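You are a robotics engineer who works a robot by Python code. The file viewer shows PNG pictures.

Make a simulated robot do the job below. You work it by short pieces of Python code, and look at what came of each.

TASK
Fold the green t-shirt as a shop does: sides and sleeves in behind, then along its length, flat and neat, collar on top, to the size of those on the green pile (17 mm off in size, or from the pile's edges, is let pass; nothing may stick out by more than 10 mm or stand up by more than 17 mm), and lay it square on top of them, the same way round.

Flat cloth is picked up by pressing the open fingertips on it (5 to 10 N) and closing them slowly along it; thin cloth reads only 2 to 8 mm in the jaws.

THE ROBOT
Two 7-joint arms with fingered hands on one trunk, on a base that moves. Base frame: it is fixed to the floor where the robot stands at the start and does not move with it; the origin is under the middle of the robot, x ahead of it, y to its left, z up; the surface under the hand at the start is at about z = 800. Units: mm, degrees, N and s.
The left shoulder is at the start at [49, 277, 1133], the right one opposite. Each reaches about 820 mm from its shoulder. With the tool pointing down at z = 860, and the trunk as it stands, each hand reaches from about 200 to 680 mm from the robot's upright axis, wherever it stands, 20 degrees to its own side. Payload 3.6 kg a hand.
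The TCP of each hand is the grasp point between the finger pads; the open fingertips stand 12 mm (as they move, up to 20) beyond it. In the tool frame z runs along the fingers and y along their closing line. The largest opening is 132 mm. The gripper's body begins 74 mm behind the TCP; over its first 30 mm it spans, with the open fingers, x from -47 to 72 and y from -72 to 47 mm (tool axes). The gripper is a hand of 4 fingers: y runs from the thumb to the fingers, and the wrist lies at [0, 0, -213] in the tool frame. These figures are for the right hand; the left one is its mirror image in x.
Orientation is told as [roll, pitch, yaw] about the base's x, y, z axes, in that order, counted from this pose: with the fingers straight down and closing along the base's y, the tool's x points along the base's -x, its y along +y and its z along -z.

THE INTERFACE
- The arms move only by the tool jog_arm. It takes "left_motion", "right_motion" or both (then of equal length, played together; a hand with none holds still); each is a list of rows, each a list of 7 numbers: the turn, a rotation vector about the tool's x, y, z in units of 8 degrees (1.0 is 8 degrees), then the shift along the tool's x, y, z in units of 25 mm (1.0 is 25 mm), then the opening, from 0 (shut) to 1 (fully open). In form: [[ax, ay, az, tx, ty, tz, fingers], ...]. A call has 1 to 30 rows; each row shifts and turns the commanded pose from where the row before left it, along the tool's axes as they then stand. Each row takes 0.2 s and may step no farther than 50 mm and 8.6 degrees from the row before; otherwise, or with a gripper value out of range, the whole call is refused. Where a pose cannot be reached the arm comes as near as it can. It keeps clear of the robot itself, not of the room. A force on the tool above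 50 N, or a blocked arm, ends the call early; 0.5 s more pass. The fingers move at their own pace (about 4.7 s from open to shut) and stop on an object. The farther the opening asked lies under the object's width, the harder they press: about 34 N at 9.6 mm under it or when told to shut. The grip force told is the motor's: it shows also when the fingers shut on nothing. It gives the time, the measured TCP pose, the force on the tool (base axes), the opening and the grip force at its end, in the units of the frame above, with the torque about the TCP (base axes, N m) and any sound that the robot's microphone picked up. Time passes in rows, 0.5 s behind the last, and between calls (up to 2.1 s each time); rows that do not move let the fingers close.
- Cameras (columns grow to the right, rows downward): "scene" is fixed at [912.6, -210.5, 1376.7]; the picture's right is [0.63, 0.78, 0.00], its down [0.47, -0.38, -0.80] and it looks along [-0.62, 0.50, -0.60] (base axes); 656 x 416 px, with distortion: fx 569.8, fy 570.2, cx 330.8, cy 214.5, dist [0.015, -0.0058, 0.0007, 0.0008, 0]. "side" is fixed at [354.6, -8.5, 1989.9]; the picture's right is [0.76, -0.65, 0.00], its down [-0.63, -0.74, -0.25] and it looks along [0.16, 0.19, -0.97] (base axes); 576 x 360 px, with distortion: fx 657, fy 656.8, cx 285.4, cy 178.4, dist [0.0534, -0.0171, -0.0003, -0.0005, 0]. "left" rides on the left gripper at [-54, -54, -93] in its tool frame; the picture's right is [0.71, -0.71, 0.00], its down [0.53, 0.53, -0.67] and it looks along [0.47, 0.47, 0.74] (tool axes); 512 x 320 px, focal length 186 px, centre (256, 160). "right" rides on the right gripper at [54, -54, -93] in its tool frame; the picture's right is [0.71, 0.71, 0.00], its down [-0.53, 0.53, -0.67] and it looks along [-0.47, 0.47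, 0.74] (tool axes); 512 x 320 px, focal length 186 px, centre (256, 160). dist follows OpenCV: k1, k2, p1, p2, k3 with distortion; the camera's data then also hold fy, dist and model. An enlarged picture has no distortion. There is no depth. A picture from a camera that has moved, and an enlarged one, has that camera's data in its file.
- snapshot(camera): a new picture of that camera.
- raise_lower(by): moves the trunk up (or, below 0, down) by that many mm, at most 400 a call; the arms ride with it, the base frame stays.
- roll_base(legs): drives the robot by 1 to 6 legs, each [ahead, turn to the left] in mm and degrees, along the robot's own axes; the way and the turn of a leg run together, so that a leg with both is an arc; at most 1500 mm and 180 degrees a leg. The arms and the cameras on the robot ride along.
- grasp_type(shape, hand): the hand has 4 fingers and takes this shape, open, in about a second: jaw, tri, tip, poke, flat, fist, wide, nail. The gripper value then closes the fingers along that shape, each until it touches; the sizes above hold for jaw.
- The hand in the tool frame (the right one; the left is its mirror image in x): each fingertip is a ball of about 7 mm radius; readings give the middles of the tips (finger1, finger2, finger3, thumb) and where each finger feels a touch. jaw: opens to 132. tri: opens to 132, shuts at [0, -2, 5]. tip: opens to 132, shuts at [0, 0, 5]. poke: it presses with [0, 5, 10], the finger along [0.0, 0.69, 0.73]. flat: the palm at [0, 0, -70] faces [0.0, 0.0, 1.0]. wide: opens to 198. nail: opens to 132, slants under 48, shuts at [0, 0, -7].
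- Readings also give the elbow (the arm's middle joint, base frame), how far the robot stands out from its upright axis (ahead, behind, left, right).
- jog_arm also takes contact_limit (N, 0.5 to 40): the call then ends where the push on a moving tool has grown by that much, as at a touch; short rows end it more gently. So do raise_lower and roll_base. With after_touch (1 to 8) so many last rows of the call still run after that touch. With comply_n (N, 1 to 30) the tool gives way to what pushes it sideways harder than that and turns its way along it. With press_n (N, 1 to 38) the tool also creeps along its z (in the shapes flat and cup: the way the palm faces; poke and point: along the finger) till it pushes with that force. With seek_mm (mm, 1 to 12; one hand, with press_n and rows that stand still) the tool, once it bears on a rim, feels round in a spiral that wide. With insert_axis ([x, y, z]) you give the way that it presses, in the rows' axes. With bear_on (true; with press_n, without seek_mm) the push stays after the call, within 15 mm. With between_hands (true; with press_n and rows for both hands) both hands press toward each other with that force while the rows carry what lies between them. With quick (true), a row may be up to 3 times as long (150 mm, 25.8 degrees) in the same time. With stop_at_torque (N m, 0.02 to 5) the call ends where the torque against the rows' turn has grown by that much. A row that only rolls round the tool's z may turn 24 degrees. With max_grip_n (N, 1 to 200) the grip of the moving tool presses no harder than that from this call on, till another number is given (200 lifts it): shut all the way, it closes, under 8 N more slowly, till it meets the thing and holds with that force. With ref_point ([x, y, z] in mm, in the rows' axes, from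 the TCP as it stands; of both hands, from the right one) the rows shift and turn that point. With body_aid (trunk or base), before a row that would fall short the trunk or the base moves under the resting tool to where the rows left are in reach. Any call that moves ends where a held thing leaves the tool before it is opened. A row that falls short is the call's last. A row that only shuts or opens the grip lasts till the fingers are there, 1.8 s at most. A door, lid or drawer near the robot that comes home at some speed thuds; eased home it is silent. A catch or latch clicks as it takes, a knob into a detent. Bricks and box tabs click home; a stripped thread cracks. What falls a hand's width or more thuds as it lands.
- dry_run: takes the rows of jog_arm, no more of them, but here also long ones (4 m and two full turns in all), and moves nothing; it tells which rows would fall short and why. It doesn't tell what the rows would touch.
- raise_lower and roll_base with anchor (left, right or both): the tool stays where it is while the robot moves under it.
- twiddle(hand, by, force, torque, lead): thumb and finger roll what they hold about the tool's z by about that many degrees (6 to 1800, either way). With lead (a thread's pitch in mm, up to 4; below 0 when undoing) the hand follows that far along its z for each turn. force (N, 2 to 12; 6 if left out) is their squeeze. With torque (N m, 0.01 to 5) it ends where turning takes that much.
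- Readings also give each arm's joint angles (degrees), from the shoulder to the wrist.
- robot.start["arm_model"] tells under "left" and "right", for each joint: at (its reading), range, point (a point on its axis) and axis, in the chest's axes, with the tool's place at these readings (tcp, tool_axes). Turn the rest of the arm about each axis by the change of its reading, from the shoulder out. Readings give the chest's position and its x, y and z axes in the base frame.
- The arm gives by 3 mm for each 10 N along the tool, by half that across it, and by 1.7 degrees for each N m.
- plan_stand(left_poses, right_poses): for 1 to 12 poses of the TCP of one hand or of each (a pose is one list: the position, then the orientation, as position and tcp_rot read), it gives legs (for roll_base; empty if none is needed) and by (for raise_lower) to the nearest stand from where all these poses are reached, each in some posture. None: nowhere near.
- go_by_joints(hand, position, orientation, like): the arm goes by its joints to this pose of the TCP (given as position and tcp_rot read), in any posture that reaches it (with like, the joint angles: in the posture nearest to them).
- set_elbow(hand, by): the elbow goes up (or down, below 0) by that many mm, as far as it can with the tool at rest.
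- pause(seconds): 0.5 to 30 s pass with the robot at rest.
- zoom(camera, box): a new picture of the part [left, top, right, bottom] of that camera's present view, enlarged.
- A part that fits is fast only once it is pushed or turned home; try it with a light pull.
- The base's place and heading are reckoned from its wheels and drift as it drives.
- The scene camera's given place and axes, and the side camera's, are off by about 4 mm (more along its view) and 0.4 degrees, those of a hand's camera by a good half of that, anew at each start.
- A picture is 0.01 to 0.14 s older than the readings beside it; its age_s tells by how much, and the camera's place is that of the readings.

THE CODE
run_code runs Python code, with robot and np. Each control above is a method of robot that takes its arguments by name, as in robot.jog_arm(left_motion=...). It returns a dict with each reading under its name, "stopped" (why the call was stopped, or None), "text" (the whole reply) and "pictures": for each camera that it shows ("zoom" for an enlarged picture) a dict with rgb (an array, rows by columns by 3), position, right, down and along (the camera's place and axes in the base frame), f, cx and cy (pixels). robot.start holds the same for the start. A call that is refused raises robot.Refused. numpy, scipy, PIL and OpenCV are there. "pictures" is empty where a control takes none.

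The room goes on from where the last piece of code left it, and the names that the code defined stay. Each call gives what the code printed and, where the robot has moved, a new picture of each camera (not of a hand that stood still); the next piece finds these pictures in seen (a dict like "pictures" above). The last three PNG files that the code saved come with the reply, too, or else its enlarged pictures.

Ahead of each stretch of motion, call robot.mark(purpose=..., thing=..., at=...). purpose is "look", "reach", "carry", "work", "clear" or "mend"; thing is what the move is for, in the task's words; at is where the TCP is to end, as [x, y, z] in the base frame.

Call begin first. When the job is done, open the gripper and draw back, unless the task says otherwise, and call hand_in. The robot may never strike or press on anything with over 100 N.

Request:
begin()

```text
The code runs in /workdir/runs/start0.
t: 0.0
left_position: [425.1, 327.6, 1028.5]
left_tcp_rot: [-0.5, 0.0, 0.2]
left_contact_force: [0.0, 0.0, 0.0]
left_torque: [0.0, 0.0, 0.0]
left_finger_gap: 132.0
left_finger_force: 0.1
left_shape: jaw
left_fingertips: [[-73.3, 0.1, 4.7], [-0.1, 72.5, 4.7], [73.3, 0.5, 5.2], [-0.1, -73.5, 4.5]]
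left_joint angles: [83.4, 79.4, -62.1, 109.6, -75.2, 96.9, -39.3]
left_elbow: [220.9, 531.0, 1199.0]
right_position: [421.5, -3.5, 1105.7]
right_tcp_rot: [-0.2, -0.2, 0.1]
right_contact_force: [0.0, 0.0, 0.0]
right_torque: [0.0, 0.0, 0.0]
right_finger_gap: 132.0
right_finger_force: 0.1
right_shape: jaw
right_fingertips: [[71.8, -0.4, 5.8], [-0.9, 72.2, 5.2], [-72.0, 0.3, 4.4], [-0.8, -72.4, 4.3]]
right_joint angles: [115.0, 30.3, -74.2, 81.4, 114.2, -96.3, -12.7]
right_elbow: [331.1, -275.1, 1278.0]
trunk travel left (down, up): [-394.0, 282.0]
robot x, y, heading: [-2.1, -0.2, 0.1]
stands out: [500.0, 250.0, 600.0, 350.0]
chest position: [9.5, 0.2, 1116.7]
chest axes: [[0.9991, 0.0, -0.0415], [0.0, 1.0, 0.0], [0.0415, 0.0, 0.9991]]
at 0 s; pictures: scene, right, left, side
```

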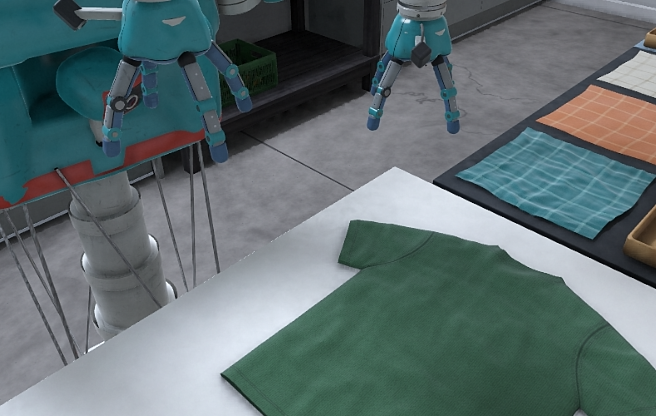

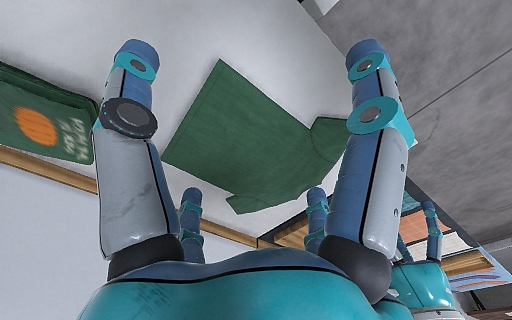

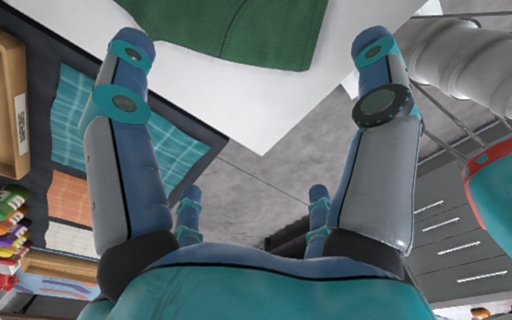

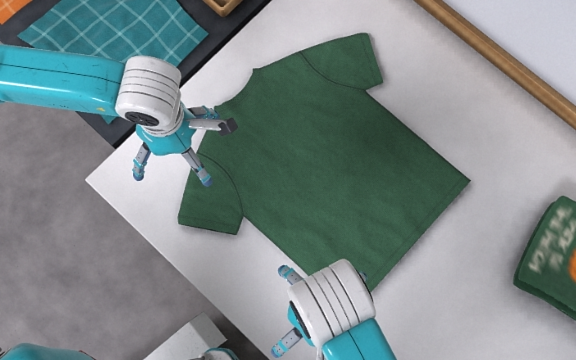

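```python
import cv2, json
from PIL import Image
st=robot.start
print(st.keys())
for k,p in st['pictures'].items():
    print(k,{a:(b if a!='rgb' else b.shape) for a,b in p.items()})
print(st['arm_model'])
def proj(p,P):
    P=np.asarray(P,float); d=P-np.array(p['position'])
    x=d@np.array(p['right']); y=d@np.array(p['down']); z=d@np.array(p['along'])
    x=x/z;y=y/z
    if p.get('dist') is not None:
        k1,k2,p1,p2,k3=p['dist']; r2=x*x+y*y
        s=1+k1*r2+k2*r2*r2+k3*r2**3
        x,y=x*s+2*p1*x*y+p2*(r2+2*x*x), y*s+p1*(r2+2*y*y)+2*p2*x*y
    u=p['f']*x+p['cx']; v=p.get('fy',p['f'])*y+p['cy']
    u=np.where(z>0,u,-1e4)
    return np.stack([u,v],-1)
def ray(p,uv):
    K=np.array([[p['f'],0,p['cx']],[0,p.get('fy',p['f']),p['cy']],[0,0,1.]])
    d=np.array(p.get('dist') if p.get('dist') is not None else [0,0,0,0,0],float)
    xy=cv2.undistortPoints(np.array(uv,float).reshape(-1,1,2),K,d).reshape(-1,2)
    return xy[:,:1]*np.array(p['right'])+xy[:,1:]*np.array(p['down'])+np.array(p['along'])
def bp(p,uv,z=800):
    r=ray(p,uv); o=np.array(p['position'])
    return o+r*((z-o[2])/r[:,2:3])
def top(p,z=800,xr=(150,1050),yr=(-650,600),s=1.0,grid=50):
    # up = +x, left=+y
    xs=np.arange(xr[1],xr[0],-1/s); ys=np.arange(yr[1],yr[0],-1/s)
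    X,Y=np.meshgrid(xs,ys,indexing='ij')
    uv=proj(p,np.stack([X,Y,np.full_like(X,z)],-1)).astype(np.float32)
    im=cv2.remap(np.ascontiguousarray(p['rgb']),uv[...,0],uv[...,1],cv2.INTER_CUBIC)
    if grid: im=drawgrid(im,xr,yr,s,grid)
    return im
def drawgrid(im,xr,yr,s,grid):
    o=im.copy()
    for x in range(int(np.ceil(xr[0]/grid)*grid),int(xr[1]),grid):
        r=int(round((xr[1]-x)*s)); cv2.line(o,(0,r),(o.shape[1],r),(255,255,0),1)
    for y in range(int(np.ceil(yr[0]/grid)*grid),int(yr[1]),grid):
        c=int(round((yr[1]-y)*s)); cv2.line(o,(c,0),(c,o.shape[0]),(255,255,0),1)
    im=cv2.addWeighted(im,0.8,o,0.2,0)
    for x in range(int(np.ceil(xr[0]/grid)*grid),int(xr[1]),grid):
        r=int(round((xr[1]-x)*s)); cv2.putText(im,str(x),(0,r),0,0.35,(255,0,0),1)
    for y in range(int(np.ceil(yr[0]/grid)*grid),int(yr[1]),grid):
        c=int(round((yr[1]-y)*s)); cv2.putText(im,str(y),(c,10),0,0.35,(255,0,0),1)
    return im
def save(n,im): Image.fromarray(im).save(n)
P0=st['pictures']
save('a.png',top(P0['side']))
save('b.png',top(P0['scene']))
save('c.png',top(P0['right']))
```

```text
dict_keys(['stopped', 'text', 't', 'left_position', 'left_tcp_rot', 'left_contact_force', 'left_torque', 'left_finger_gap', 'left_finger_force', 'left_shape', 'left_fingertips', 'left_joint angles', 'left_elbow', 'right_position', 'right_tcp_rot', 'right_contact_force', 'right_torque', 'right_finger_gap', 'right_finger_force', 'right_shape', 'right_fingertips', 'right_joint angles', 'right_elbow', 'trunk travel left (down, up)', 'robot x, y, heading', 'stands out', 'chest position', 'chest axes', 'pictures', 'arm_model'])
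scene {'position': array([ 912.6, -210.5, 1376.7]), 'right': array([0.629 , 0.7774, 0.    ]), 'down': array([ 0.4653, -0.3765, -0.8011]), 'along': array([-0.6228,  0.5039, -0.5985]), 'f': 569.8, 'cx': 330.8, 'cy': 214.5, 'fy': 570.2, 'dist': array([ 0.015 , -0.0058,  0.0007,  0.0008,  0.    ]), 'model': 'radial', 'age_s': 0.051, 'rgb': (416, 656, 3)}
right {'position': array([ 368.7,  -56.6, 1197.9]), 'right': array([-0.7076,  0.7066, -0.0057]), 'down': array([0.5232, 0.5294, 0.6678]), 'along': array([ 0.4749,  0.4696, -0.7443]), 'f': 186.2, 'cx': 256.0, 'cy': 160.0, 'age_s': 0.04, 'rgb': (320, 512, 3)}
left {'position': array([ 479.5,  275.2, 1121.7]), 'right': array([-0.7053, -0.7089,  0.0067]), 'down': array([-0.5273,  0.5309,  0.6635]), 'along': array([-0.4738,  0.4644, -0.7482]), 'f': 186.2, 'cx': 256.0, 'cy': 160.0, 'age_s': 0.034, 'rgb': (320, 512, 3)}
side {'position': array([ 354.6,   -8.5, 1989.9]), 'right': array([ 0.7597, -0.6502,  0.    ]), 'down': array([-0.6299, -0.736 , -0.2482]), 'along': array([ 0.1614,  0.1886, -0.9687]), 'f': 657.0, 'cx': 285.4, 'cy': 178.4, 'fy': 656.8, 'dist': array([ 0.0534, -0.0171, -0.0003, -0.0005,  0.    ]), 'model': 'radial', 'age_s': 0.033, 'rgb': (360, 576, 3)}
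{'left': {'at': [83.42, 79.36, -62.06, 109.64, -75.21, 96.89, -39.33], 'range': [[-66.0, 170.0], [-23.0, 147.0], [-147.0, 147.0], [2.0, 144.0], [-164.0, 164.0], [-115.0, 115.0], [-172.0, 172.0]], 'point': [[18.9, 214.5, 1.5], [38.9, 277.3, 18.5], [82.3, 357.9, 38.2], [207.7, 531.1, 91.2], [286.2, 479.3, 113.5], [408.7, 329.5, 143.5], [411.0, 329.0, 88.6]], 'axis': [[0.0003, -0.9553, -0.2956], [0.1137, -0.2936, 0.9491], [-0.4635, -0.8607, -0.2107], [0.3114, 0.0645, -0.9481], [-0.6255, 0.765, -0.1534], [0.7712, 0.636, 0.0272], [-0.0425, 0.0088, 0.9991]], 'slides': [False, False, False, False, False, False, False], 'tcp': [417.7, 327.6, -69.2], 'tool_axes': [[-0.9991, -0.0029, -0.0424], [-0.0025, 1.0, -0.0089], [0.0425, -0.0088, -0.9991]]}, 'right': {'at': [115.01, 30.31, -74.18, 81.43, 114.2, -96.28, -12.74], 'range': [[-66.0, 170.0], [-23.0, 147.0], [-147.0, 147.0], [2.0, 144.0], [-164.0, 164.0], [-115.0, 115.0], [-172.0, 172.0]], 'point': [[18.9, -214.6, 1.5], [37.1, -274.2, 28.8], [119.7, -283.1, 72.0], [314.8, -274.9, 174.1], [359.5, -192.6, 197.8], [401.2, -2.6, 220.5], [403.8, -2.8, 165.5]], 'axis': [[-0.0003, -0.9554, 0.2955], [0.4235, -0.2678, -0.8654], [0.8822, -0.0953, 0.4612], [-0.4636, -0.0037, 0.886], [0.2132, 0.9701, 0.1156], [0.9745, -0.2197, 0.0463], [0.0465, -0.004, -0.9989]], 'slides': [False, False, False, False, False, False, False], 'tcp': [411.1, -3.4, 7.8], 'tool_axes': [[-0.9989, -0.0009, -0.0465], [-0.0007, 1.0, -0.004], [0.0465, -0.004, -0.9989]]}}
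at 0 s; pictures: a.png, b.png, c.png
```

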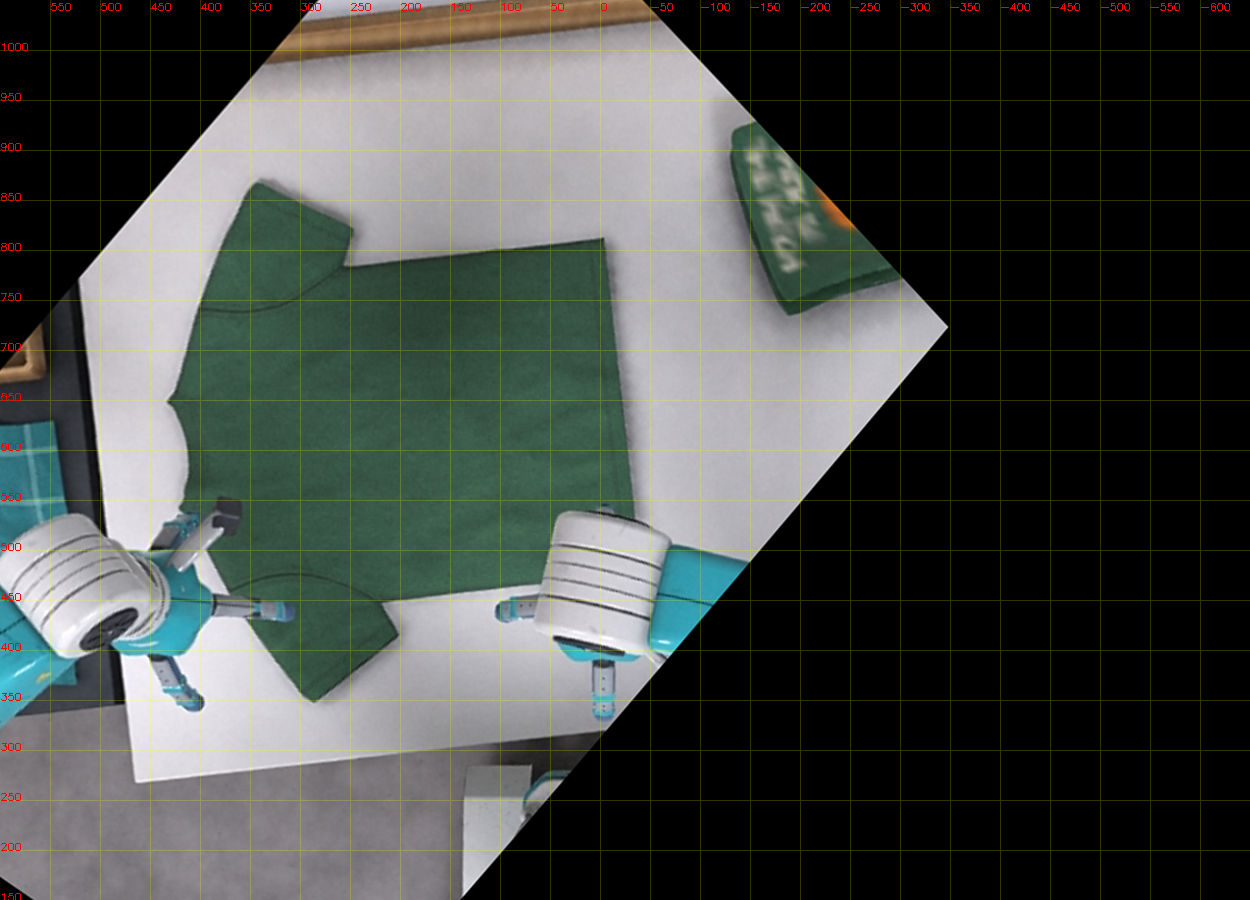

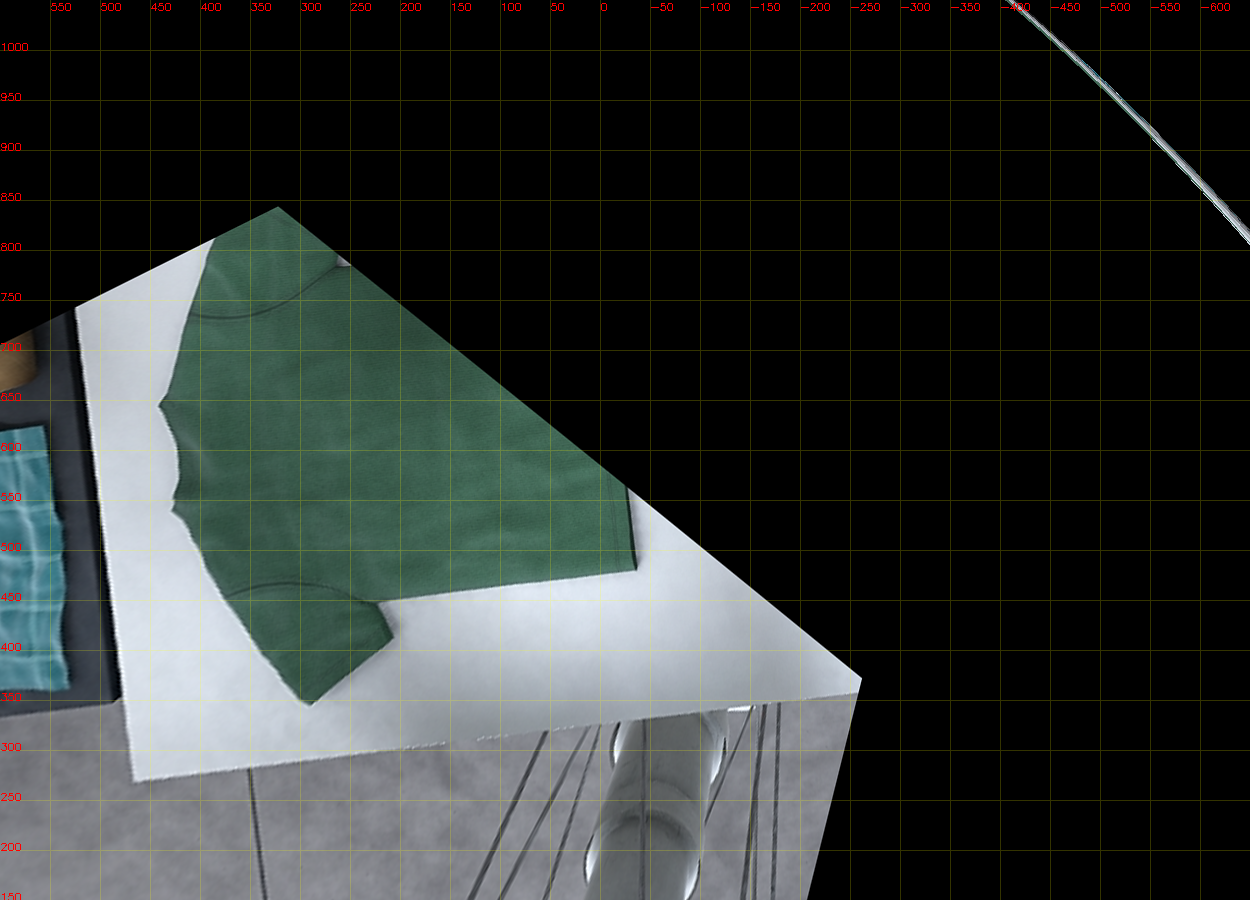

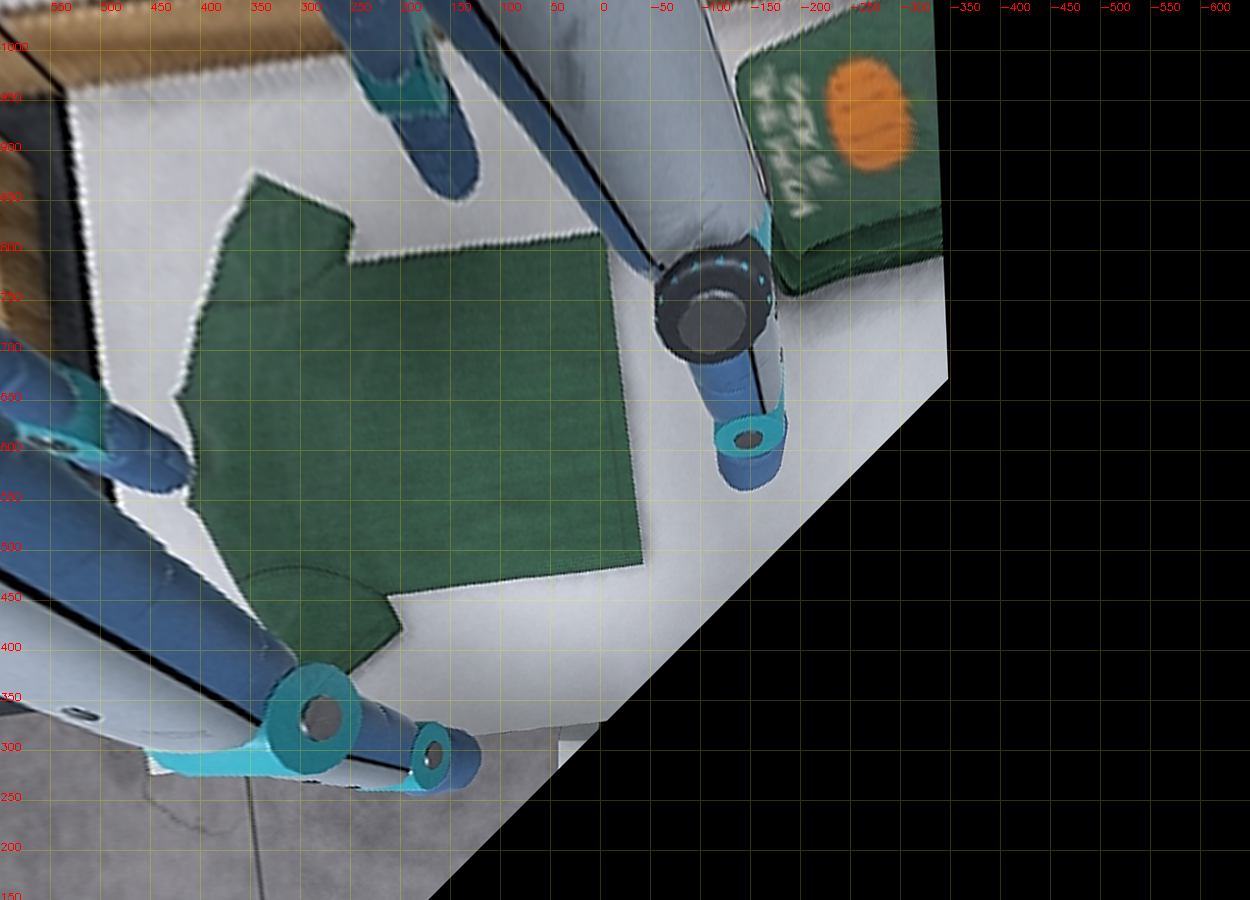

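```python
z1=robot.zoom(camera='side',box=[456,180,576,330])['pictures']['zoom']
z2=robot.zoom(camera='right',box=[0,50,130,180])['pictures']['zoom']
z3=robot.zoom(camera='scene',box=[200,180,656,416])['pictures']['zoom']
for z in (z1,z2,z3): print({a:(b if a!='rgb' else b.shape) for a,b in z.items()})
save('a.png',z1['rgb']);save('b.png',z2['rgb']);save('c.png',z3['rgb'])
```

```text
{'position': array([ 354.6,   -8.5, 1989.9]), 'right': array([ 0.7597, -0.6502,  0.    ]), 'down': array([-0.6299, -0.736 , -0.2482]), 'along': array([ 0.1614,  0.1886, -0.9687]), 'f': 1578.6, 'cx': -131.1, 'cy': -4.0, 'age_s': 0.033, 'rgb': (358, 576, 3)}
{'position': array([ 368.7,  -56.6, 1197.9]), 'right': array([-0.7076,  0.7066, -0.0057]), 'down': array([0.5232, 0.5294, 0.6678]), 'along': array([ 0.4749,  0.4696, -0.7443]), 'f': 458.4, 'cx': 630.2, 'cy': 270.8, 'age_s': 0.04, 'rgb': (320, 512, 3)}
{'position': array([ 912.6, -210.5, 1376.7]), 'right': array([0.629 , 0.7774, 0.    ]), 'down': array([ 0.4653, -0.3765, -0.8011]), 'along': array([-0.6228,  0.5039, -0.5985]), 'f': 822.8, 'cx': 188.8, 'cy': 106.5, 'age_s': 0.051, 'rgb': (418, 656, 3)}
at 0 s; pictures: a.png, b.png, c.png
```

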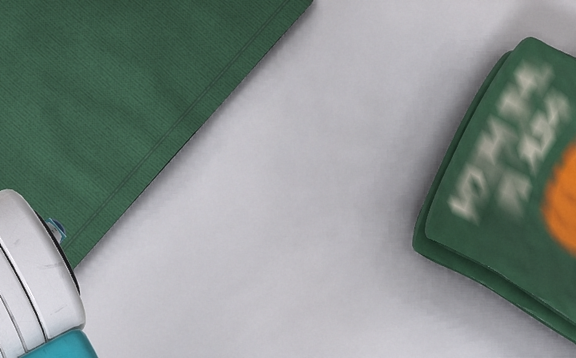

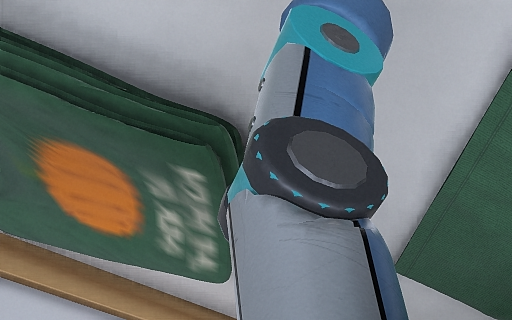

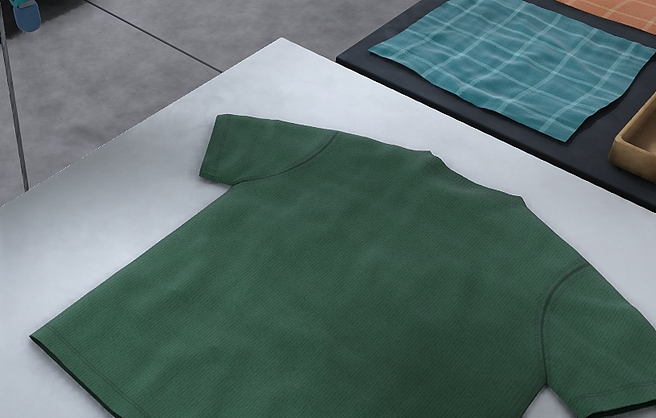

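```python
for L,R in [([[850,310,805,0,0,0]],[[795,20,805,0,0,0]]),([[370,280,805,0,0,0]],[[495,-10,805,0,0,0]]),(None,[[930,-260,860,0,0,0]]),([[850,310,805,0,-25,0]],[[795,20,805,0,-25,0]])]:
    kw={}
    if L: kw['left_poses']=L
    if R: kw['right_poses']=R
    try:
        r=robot.plan_stand(**kw); print(r['text'] if r else r)
    except Exception as e: print('ERR',e)
z1=robot.zoom(camera='side',box=[60,260,300,360])['pictures']['zoom']
z2=robot.zoom(camera='left',box=[300,0,512,200])['pictures']['zoom']
z3=robot.zoom(camera='scene',box=[0,150,300,416])['pictures']['zoom']
save('a.png',z1['rgb']);save('b.png',z2['rgb']);save('c.png',z3['rgb'])
```

```text
legs: [[0.0, 18.4], [237.2, 0.0], [0.0, -18.4]]
by: -100.0
legs: [[75.0, 0.0]]
by: 0.0
legs: [[225.0, 0.0], [0.0, 60.0]]
by: 0.0
legs: [[0.0, 18.4], [237.2, 0.0], [0.0, -18.4]]
by: -100.0
at 0 s; pictures: scene, side, a.png, b.png, c.png
```

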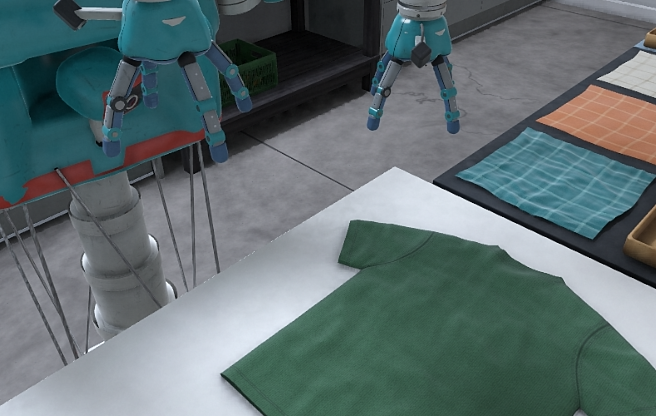

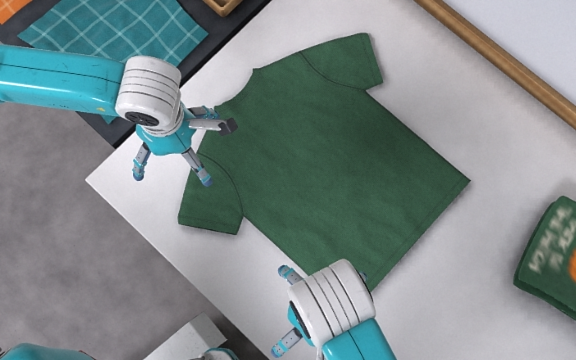

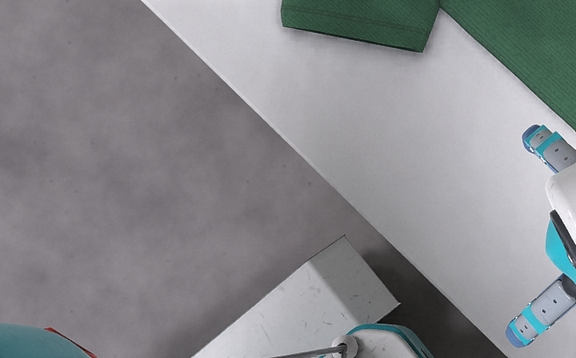

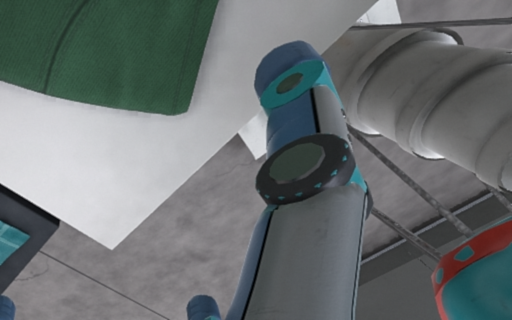

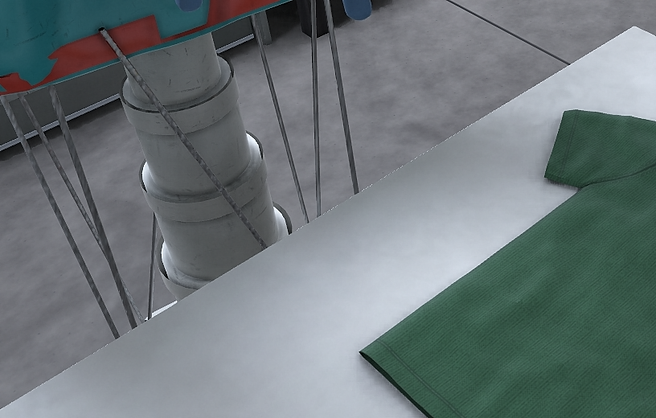

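```python
from scipy.spatial.transform import Rotation as Rot
sc=P0['scene']; sd=P0['side']
def tri(obs):
    A=np.zeros((3,3));b=np.zeros(3)
    for p,uv in obs:
        r=ray(p,[uv])[0]; r/=np.linalg.norm(r); M=np.eye(3)-np.outer(r,r); A+=M; b+=M@np.array(p['position'])
    X=np.linalg.solve(A,b)
    return X,[np.round(proj(p,X)-uv,1) for p,uv in obs]
im=cv2.resize(sc['rgb'],None,fx=2,fy=2,interpolation=cv2.INTER_CUBIC)
for z in range(500,1200,100):
    for (x,y,c) in [(0,0,(255,255,0)),(100,0,(255,0,0)),(100,150,(0,255,0)),(100,-150,(0,0,255))]:
        u=proj(sc,[x,y,z])*2+0.5
        cv2.circle(im,tuple(int(a) for a in u),3,c,-1); cv2.putText(im,str(z),(int(u[0])+4,int(u[1])),0,0.4,c,1)
save('a.png',im)
im=cv2.resize(P0['left']['rgb'],None,fx=2,fy=2,interpolation=cv2.INTER_CUBIC)
for z in range(500,1200,100):
    for (x,y,c) in [(0,0,(255,255,0)),(100,0,(255,0,0)),(100,150,(0,255,0)),(100,-150,(0,0,255))]:
        u=proj(P0['left'],[x,y,z])*2+0.5
        cv2.circle(im,tuple(int(a) for a in u),3,c,-1); cv2.putText(im,str(z),(int(u[0])+4,int(u[1])),0,0.4,c,1)
save('b.png',im)
print(tri([(sc,(394,167)),(sd,(85,180)),(P0['left'],(262,156))]))
print(tri([(sc,(350,221)),(sd,(178,222)),(P0['left'],(309,71))]))
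print(tri([(sc,(221,374)),(P0['right'],(220,58))]))
save('c.png',cv2.resize(sd['rgb'],None,fx=2,fy=2,interpolation=cv2.INTER_CUBIC))
```

```text
(array([269.28160417, 463.08778582, 796.58661413]), [array([-0.8,  1.2]), array([ 1.2, -0.1]), array([-0.4,  1.8])])
(array([352.07972008, 282.51455524, 806.54909867]), [array([-0.6, -0.2]), array([2.6, 0.8]), array([-1.7,  3.2])])
(array([484.71760846, -39.19796468, 804.22069216]), [array([-1.7,  0.7]), array([0.7, 1.1])])
at 0 s; pictures: a.png, b.png, c.png
```

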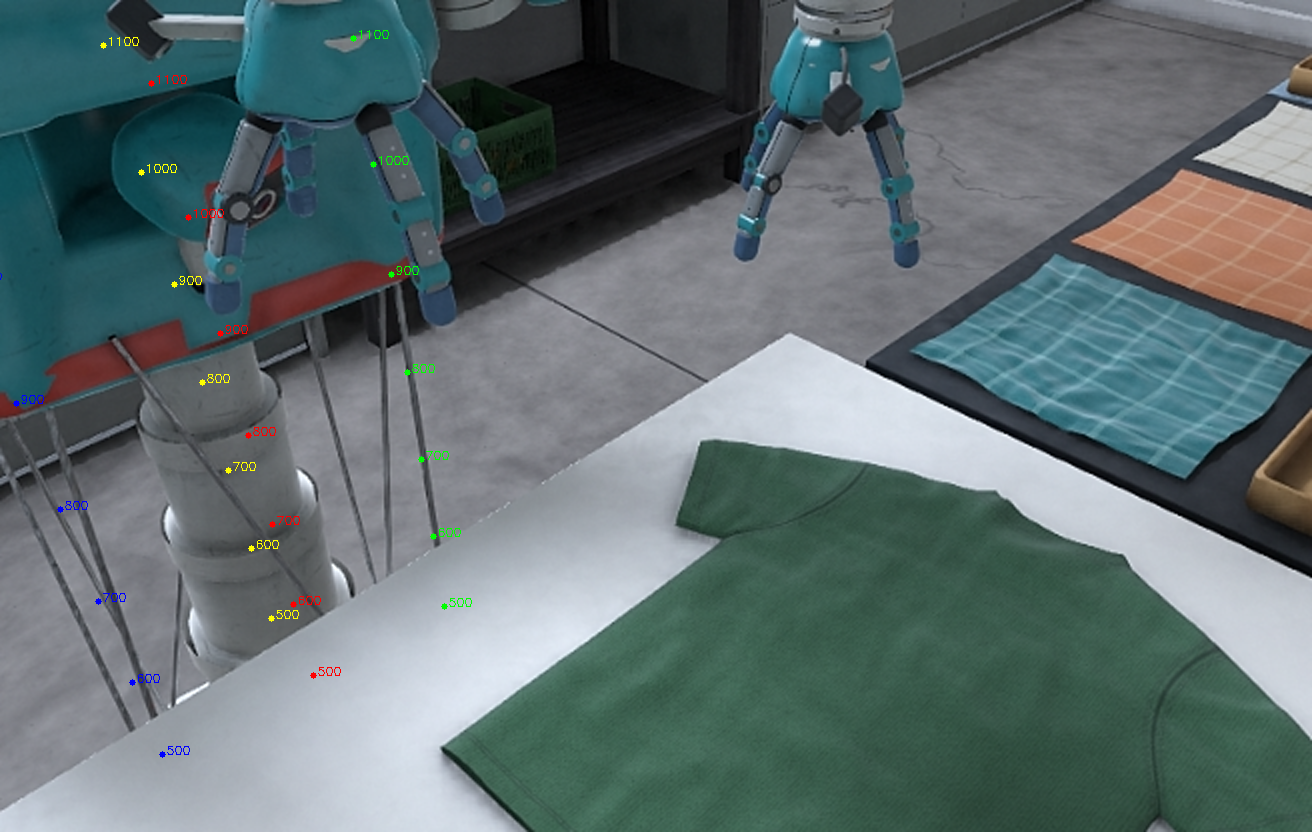

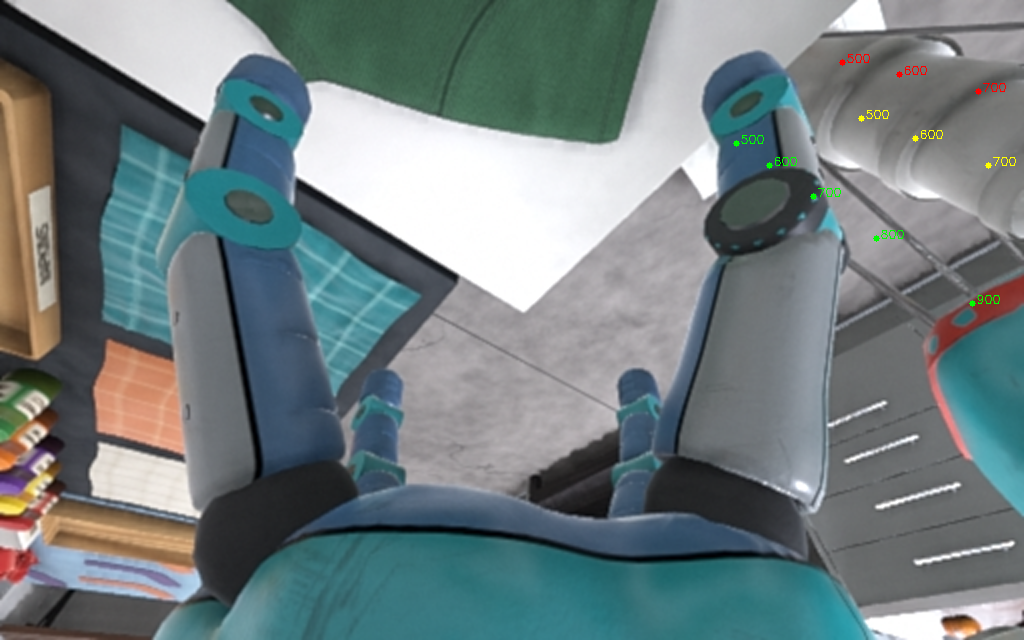

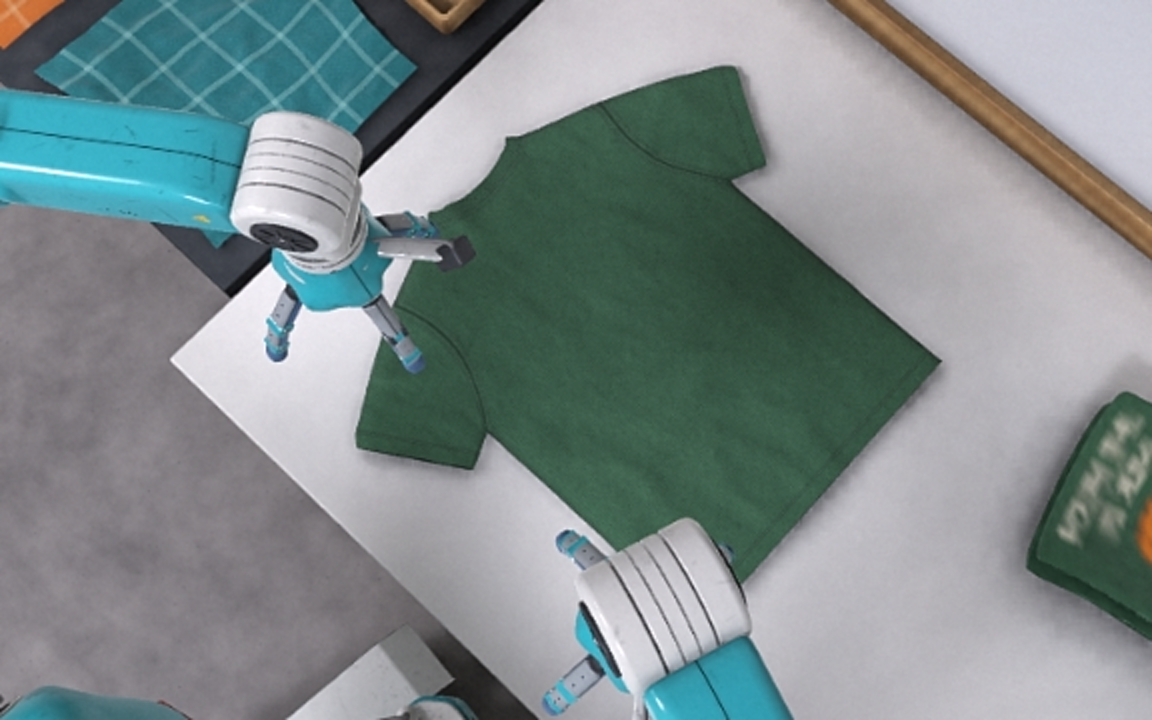

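```python
from scipy.optimize import least_squares
from scipy.spatial.transform import Slerp
R0=np.diag([-1.,1,-1])
def RPY(r,p,y): return Rot.from_euler('xyz',[r,p,y],degrees=True).as_matrix()@R0
def toRPY(R): return Rot.from_matrix(R@R0.T).as_euler('xyz',degrees=True)
def rotv(ax,deg): ax=np.array(ax,float); return Rot.from_rotvec(ax/np.linalg.norm(ax)*np.radians(deg)).as_matrix()
AM=st['arm_model']
def fk(h,q):
    m=AM[h]; R=np.eye(3); t=np.zeros(3); pts=[]
    for i in range(7):
        Ri=rotv(m['axis'][i],q[i]-m['at'][i]); p=np.array(m['point'][i])
        pts.append(R@p+t)
        t=R@(p-Ri@p)+t; R=R@Ri
    return R@np.array(m['tcp'])+t, R@np.array(m['tool_axes']).T, pts
def chest(x,y,hd,dz=0):
    Rz=rotv([0,0,1],hd); return np.array([x,y,0])+Rz@np.array([11.6,0.4,1116.7+dz]), Rz@np.array(st['chest axes']).T
def ik(h,p,R,stand,q0=None):
    c,Rc=chest(*stand); pl=Rc.T@(np.array(p)-c); Rl=Rc.T@R
    rg=np.array(AM[h]['range']); q0=np.array(AM[h]['at'] if q0 is None else q0)
    def f(q):
        a,b,_=fk(h,q); return np.r_[a-pl,300*Rot.from_matrix(b@Rl.T).as_rotvec(),0.01*(q-q0)]
    s=least_squares(f,np.clip(q0,rg[:,0]+3.1,rg[:,1]-3.1),bounds=(rg[:,0]+3,rg[:,1]-3))
    el=Rc@fk(h,s.x)[2][3]+c
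    return s.x,np.linalg.norm(s.fun[:6]),el
S={'r':st}
def upd(r):
    S['r']=r; return r
def pose(h,r=None):
    r=r or S['r']; return np.array(r[h+'_position'],float),RPY(*r[h+'_tcp_rot'])
def rows_from(p0,R0_,seq):
    rows=[];p=p0;R=R0_
    for (p1,R1,g) in seq:
        rv=Rot.from_matrix(R.T@R1).as_rotvec(degrees=True)/8; t=R.T@(np.array(p1)-p)/25
        rows.append([float(a) for a in (*rv,*t,g)]); p=np.array(p1,float);R=R1
    return rows
def lerpR(Ra,Rb,s): return Ra@Rot.from_rotvec(Rot.from_matrix(Ra.T@Rb).as_rotvec()*s).as_matrix()
def ease(n,k=0.6):
    t=np.arange(1,n+1)/n; return (1-k)*t+k*(1-np.cos(np.pi*t))/2
def line(pa,Ra,pb,Rb,ga,gb,n,k=0.6,via=None):
    out=[]
    for s in ease(n,k):
        p=(1-s)*np.array(pa,float)+s*np.array(pb,float) if via is None else (1-s)**2*np.array(pa,float)+2*s*(1-s)*np.array(via,float)+s*s*np.array(pb,float)
        out.append((p,lerpR(Ra,Rb,s),ga+(gb-ga)*s))
    return out
def show(r,keys=('position','tcp_rot','contact_force','finger_gap','finger_force','fingertips','joint angles','elbow')):
    print('t',r.get('t'),'stopped',r.get('stopped'),'base',r.get('robot x, y, heading'),'chest',r.get('chest position'))
    for h in ('left','right'):
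        print(h,{k:r.get(h+'_'+k) for k in keys})
    extra=[k for k in r if k not in st and k!='pictures']
    if extra: print({k:r[k] for k in extra})
O=np.array([646.,-19]); ang=6.6
ev=np.array([np.cos(np.radians(ang)),np.sin(np.radians(ang))]); eu=np.array([-ev[1],ev[0]])
def W(v,u,z): return np.r_[O+v*ev+u*eu,z]
for h,pt,yaws in [('left',W(-228,292,805),(-84,96,-51,129)),('right',W(-160,25,805),(-84,96))]:
    for y in yaws:
        q=None
        for s in np.linspace(0.2,1,5):
            q,e,el=ik(h,pt,RPY(0,0,y*s),(0,0,0),q)
        print(h,y,np.round(q),round(e,1),np.round(el))
```

```text
left -84 [  68.   63.  -80.  119. -103.   75. -102.] 0.0 [ 272.  498. 1098.]
left 96 [  57.   60.  -65.  119. -107.   85.   75.] 0.0 [ 257.  502. 1053.]
left -51 [  66.   63.  -78.  119. -104.   77.  -70.] 0.0 [ 270.  499. 1092.]
left 129 [  54.   59.  -62.  119. -108.   87.  107.] 0.0 [ 254.  501. 1043.]
right -84 [ 90.  19. -93.  72.  95. -70.  64.] 0.0 [ 364. -257. 1114.]
right 96 [  88.   19.  -91.   72.   92.  -72. -116.] 0.0 [ 363. -260. 1106.]
at 0 s; pictures: none, as the robot has not moved
```

```python
robot.mark(purpose='reach',thing='green t-shirt: near sleeve and near hem corner',at=[360,282,815])
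r=upd(robot.grasp_type(shape='tip',hand='left'))
r=upd(robot.grasp_type(shape='tip',hand='right'))
show(r)
Rn=RPY(0,0,ang-90)
pl,Rl=pose('left'); pr,Rr=pose('right')
n=14
L=line(pl,Rl,[372,290,930],Rn,1,0.45,n); Rr_=line(pr,Rr,[480,-22,1010],Rn,1,0.45,n)
kw=dict(left_motion=rows_from(pl,Rl,L),right_motion=rows_from(pr,Rr,Rr_))
d=robot.dry_run(**kw); print(d['text'])
```

```text
t 1.8 stopped None base [-2.1, -0.2, 0.1] chest [9.5, 0.2, 1116.7]
left {'position': [424.6, 327.5, 1028.0], 'tcp_rot': [-0.5, 0.1, 0.2], 'contact_force': [0.0, -0.1, -0.1], 'finger_gap': 131.8, 'finger_force': 0.0, 'fingertips': [[-97.7, 0.5, -9.7], [-0.1, 72.5, 4.7], [97.3, 0.3, -10.1], [-0.1, -73.5, 4.5]], 'joint angles': [83.4, 79.4, -62.1, 109.7, -75.2, 96.9, -39.3], 'elbow': [220.9, 531.0, 1199.0]}
right {'position': [421.1, -3.6, 1105.3], 'tcp_rot': [-0.2, -0.2, 0.0], 'contact_force': [0.1, 0.0, 0.1], 'finger_gap': 132.0, 'finger_force': 0.0, 'fingertips': [[94.0, 0.1, -8.6], [-0.9, 72.2, 5.2], [-94.1, 0.1, -8.4], [-0.8, -72.4, 4.3]], 'joint angles': [115.0, 30.3, -74.2, 81.5, 114.2, -96.3, -12.7], 'elbow': [331.0, -274.9, 1276.9]}
every row is in reach
left fingertips at the last pose, as now bent (base frame): [[383.0, 194.0, 942.0], [444.0, 298.0, 927.0], [361.0, 386.0, 942.0], [299.0, 282.0, 926.0]]
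right fingertips at the last pose, as now bent (base frame): [[469.0, 71.0, 1020.0], [551.0, -14.0, 1007.0], [491.0, -115.0, 1020.0], [407.0, -30.0, 1007.0]]
at 2 s; pictures: scene, side
```

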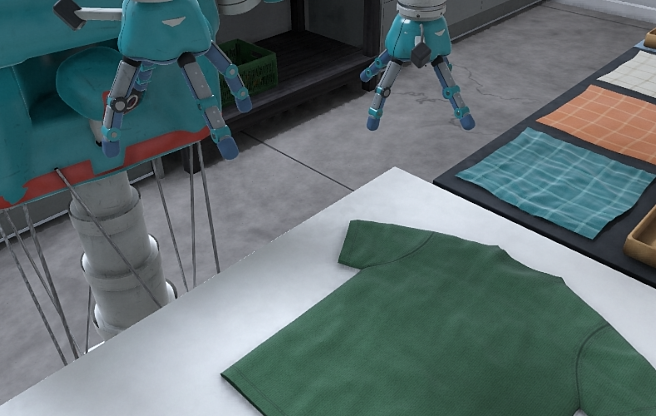

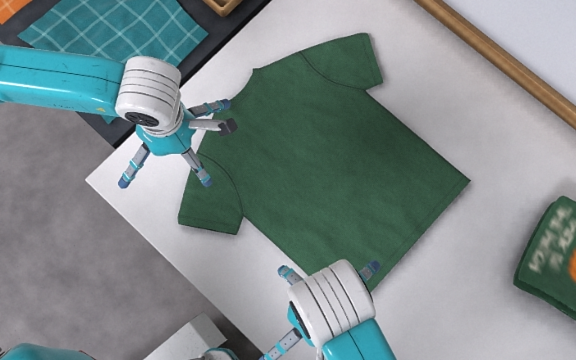

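```python
r=upd(robot.jog_arm(**kw)); show(r)
P1=r['pictures']; print(P1.keys())
save('a.png',top(P1['right'],z=850,xr=(550,1100),yr=(-700,0),s=1.5))
```

```text
t 5.7 stopped None base [-2.1, -0.2, 0.1] chest [9.4, 0.1, 1117.0]
left {'position': [371.5, 290.0, 931.7], 'tcp_rot': [0.0, -0.1, -83.4], 'contact_force': [0.4, 0.0, 0.1], 'finger_gap': 59.3, 'finger_force': 0.2, 'fingertips': [[-96.0, 0.0, -10.0], [-0.2, 35.4, 5.1], [95.9, -0.5, -9.7], [0.3, -36.6, 5.1]], 'joint angles': [70.9, 77.4, -62.4, 126.5, -85.9, 87.6, -108.7], 'elbow': [221.1, 538.0, 1156.1]}
right {'position': [479.9, -22.0, 1011.3], 'tcp_rot': [0.1, -0.1, -83.2], 'contact_force': [-0.1, 0.0, -0.1], 'finger_gap': 59.0, 'finger_force': 0.0, 'fingertips': [[92.6, 0.3, -6.3], [0.2, 36.4, 4.8], [-92.2, -0.6, -5.9], [-0.5, -35.8, 4.5]], 'joint angles': [111.0, 29.2, -88.8, 77.1, 113.4, -83.1, 60.6], 'elbow': [342.8, -275.8, 1249.1]}
{"left joints allow a turn about the tool's z of": [60.0, -280.0], "right joints allow a turn about the tool's z of": [130.0, -230.0]}
dict_keys([])
Traceback (most recent call last):
  File "code7", line 4, in <module>
    save('a.png',top(P1['right'],z=850,xr=(550,1100),yr=(-700,0),s=1.5))
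                     ~~^^^^^^^^^
KeyError: 'right'
at 6 s; pictures: scene, right, left, side
```

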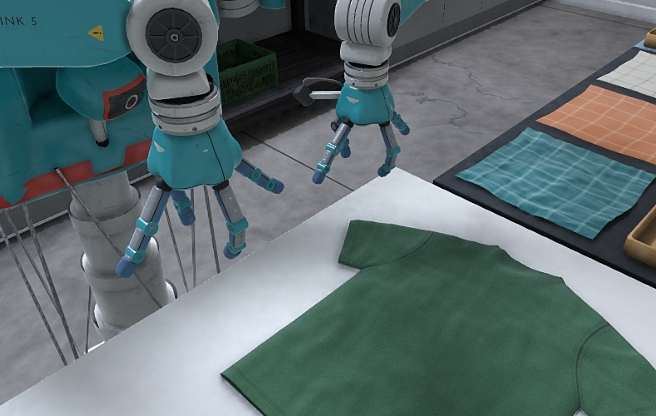

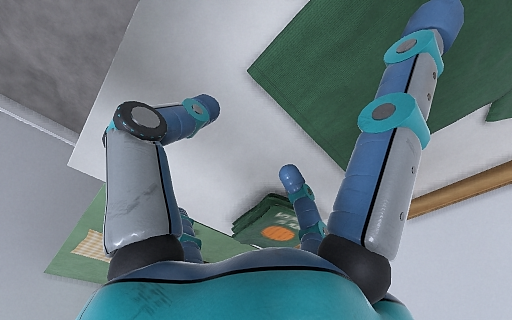

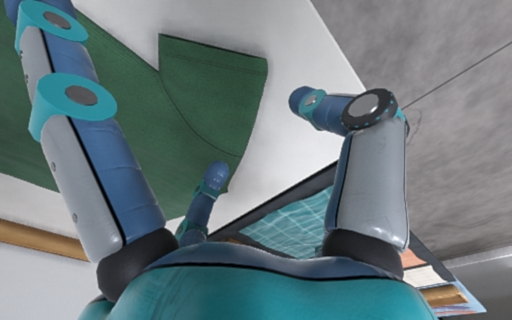

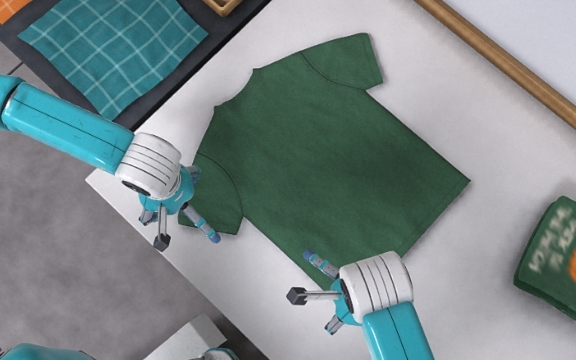

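```python
P1=dict(seen)
zp=robot.zoom(camera='right',box=[215,180,335,255])['pictures']['zoom']
print({a:(b if a!='rgb' else b.shape) for a,b in zp.items()})
save('a.png',cv2.resize(zp['rgb'],None,fx=2,fy=2,interpolation=cv2.INTER_CUBIC))
save('b.png',top(zp,z=845,xr=(650,1100),yr=(-550,-50),s=2))
save('c.png',top(P1['right'],z=800,xr=(150,1200),yr=(-900,400),s=0.9))
```

```text
{'position': array([ 421.3,   25.2, 1103.5]), 'right': array([ 0.6193,  0.7852, -0.001 ]), 'down': array([ 0.5833, -0.4592,  0.67  ]), 'along': array([ 0.5257, -0.4155, -0.7424]), 'f': 794.5, 'cx': 174.9, 'cy': -85.3, 'age_s': 0.038, 'rgb': (320, 512, 3)}
at 6 s; pictures: a.png, b.png, c.png
```

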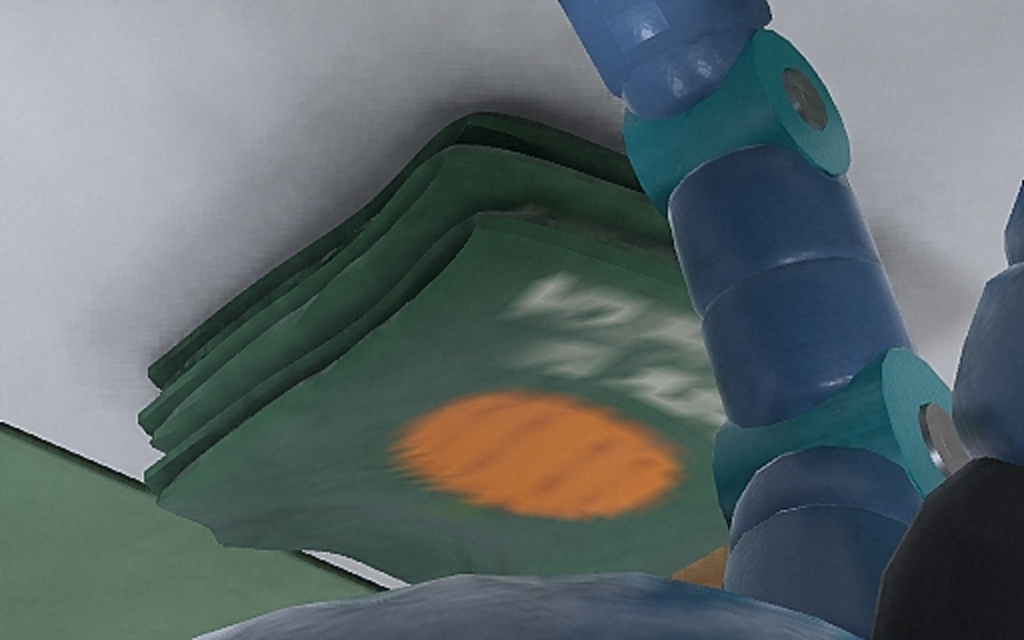

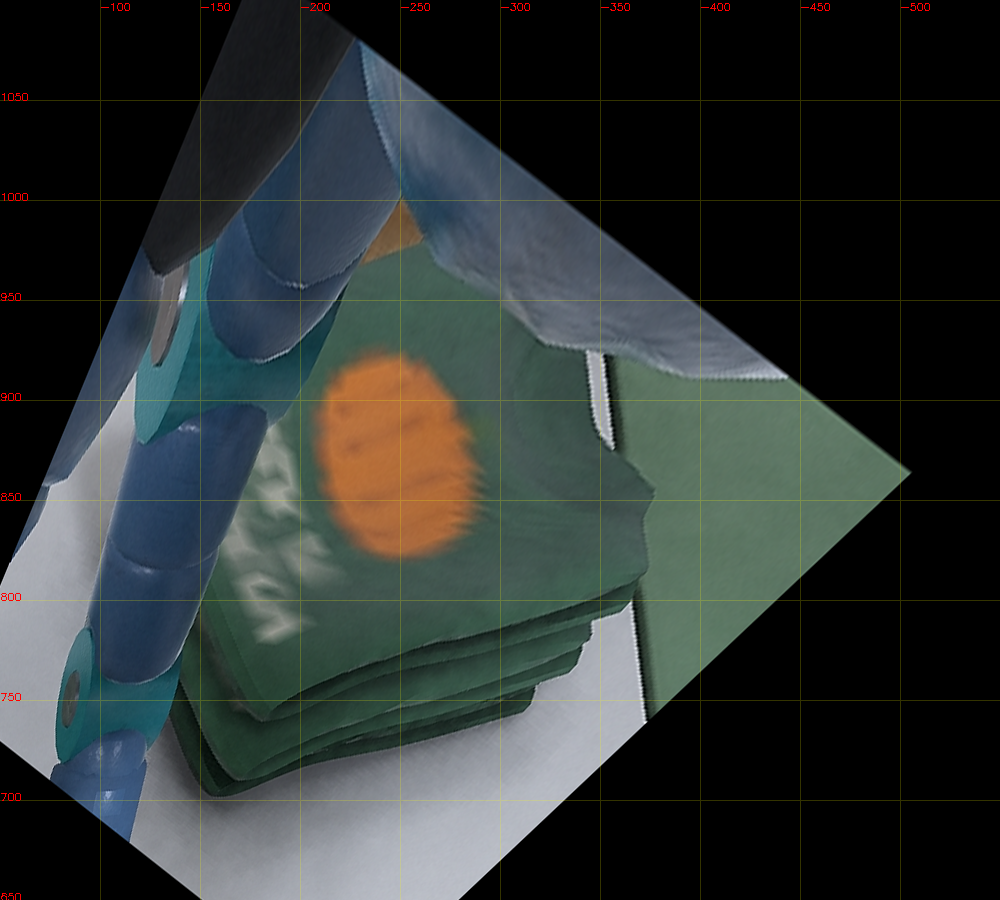

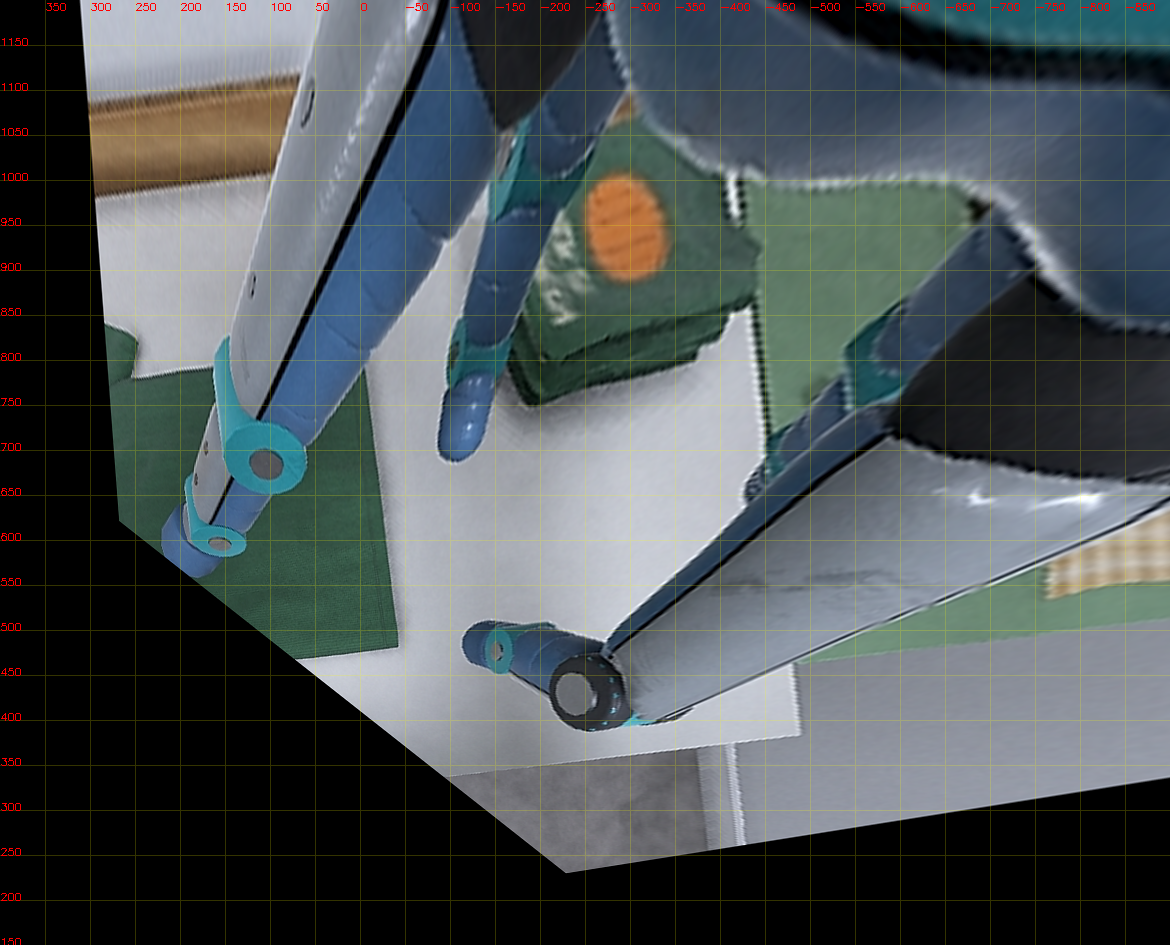

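```python
zs=robot.zoom(camera='side',box=[480,190,576,250])['pictures']['zoom']
zs2=robot.zoom(camera='side',box=[480,255,576,325])['pictures']['zoom']
ZP0=zp
def big(p,k=2): return cv2.resize(p['rgb'],None,fx=k,fy=k,interpolation=cv2.INTER_CUBIC)
def bright(im,g=0.7): return (255*(im/255.)**g).astype(np.uint8)
save('a.png',bright(big(zs)));save('b.png',bright(big(zs2)))
save('c.png',bright(cv2.resize(P0['right']['rgb'][50:180,0:130],None,fx=7,fy=7,interpolation=cv2.INTER_CUBIC)))
```

```text
at 6 s; pictures: a.png, b.png, c.png
```

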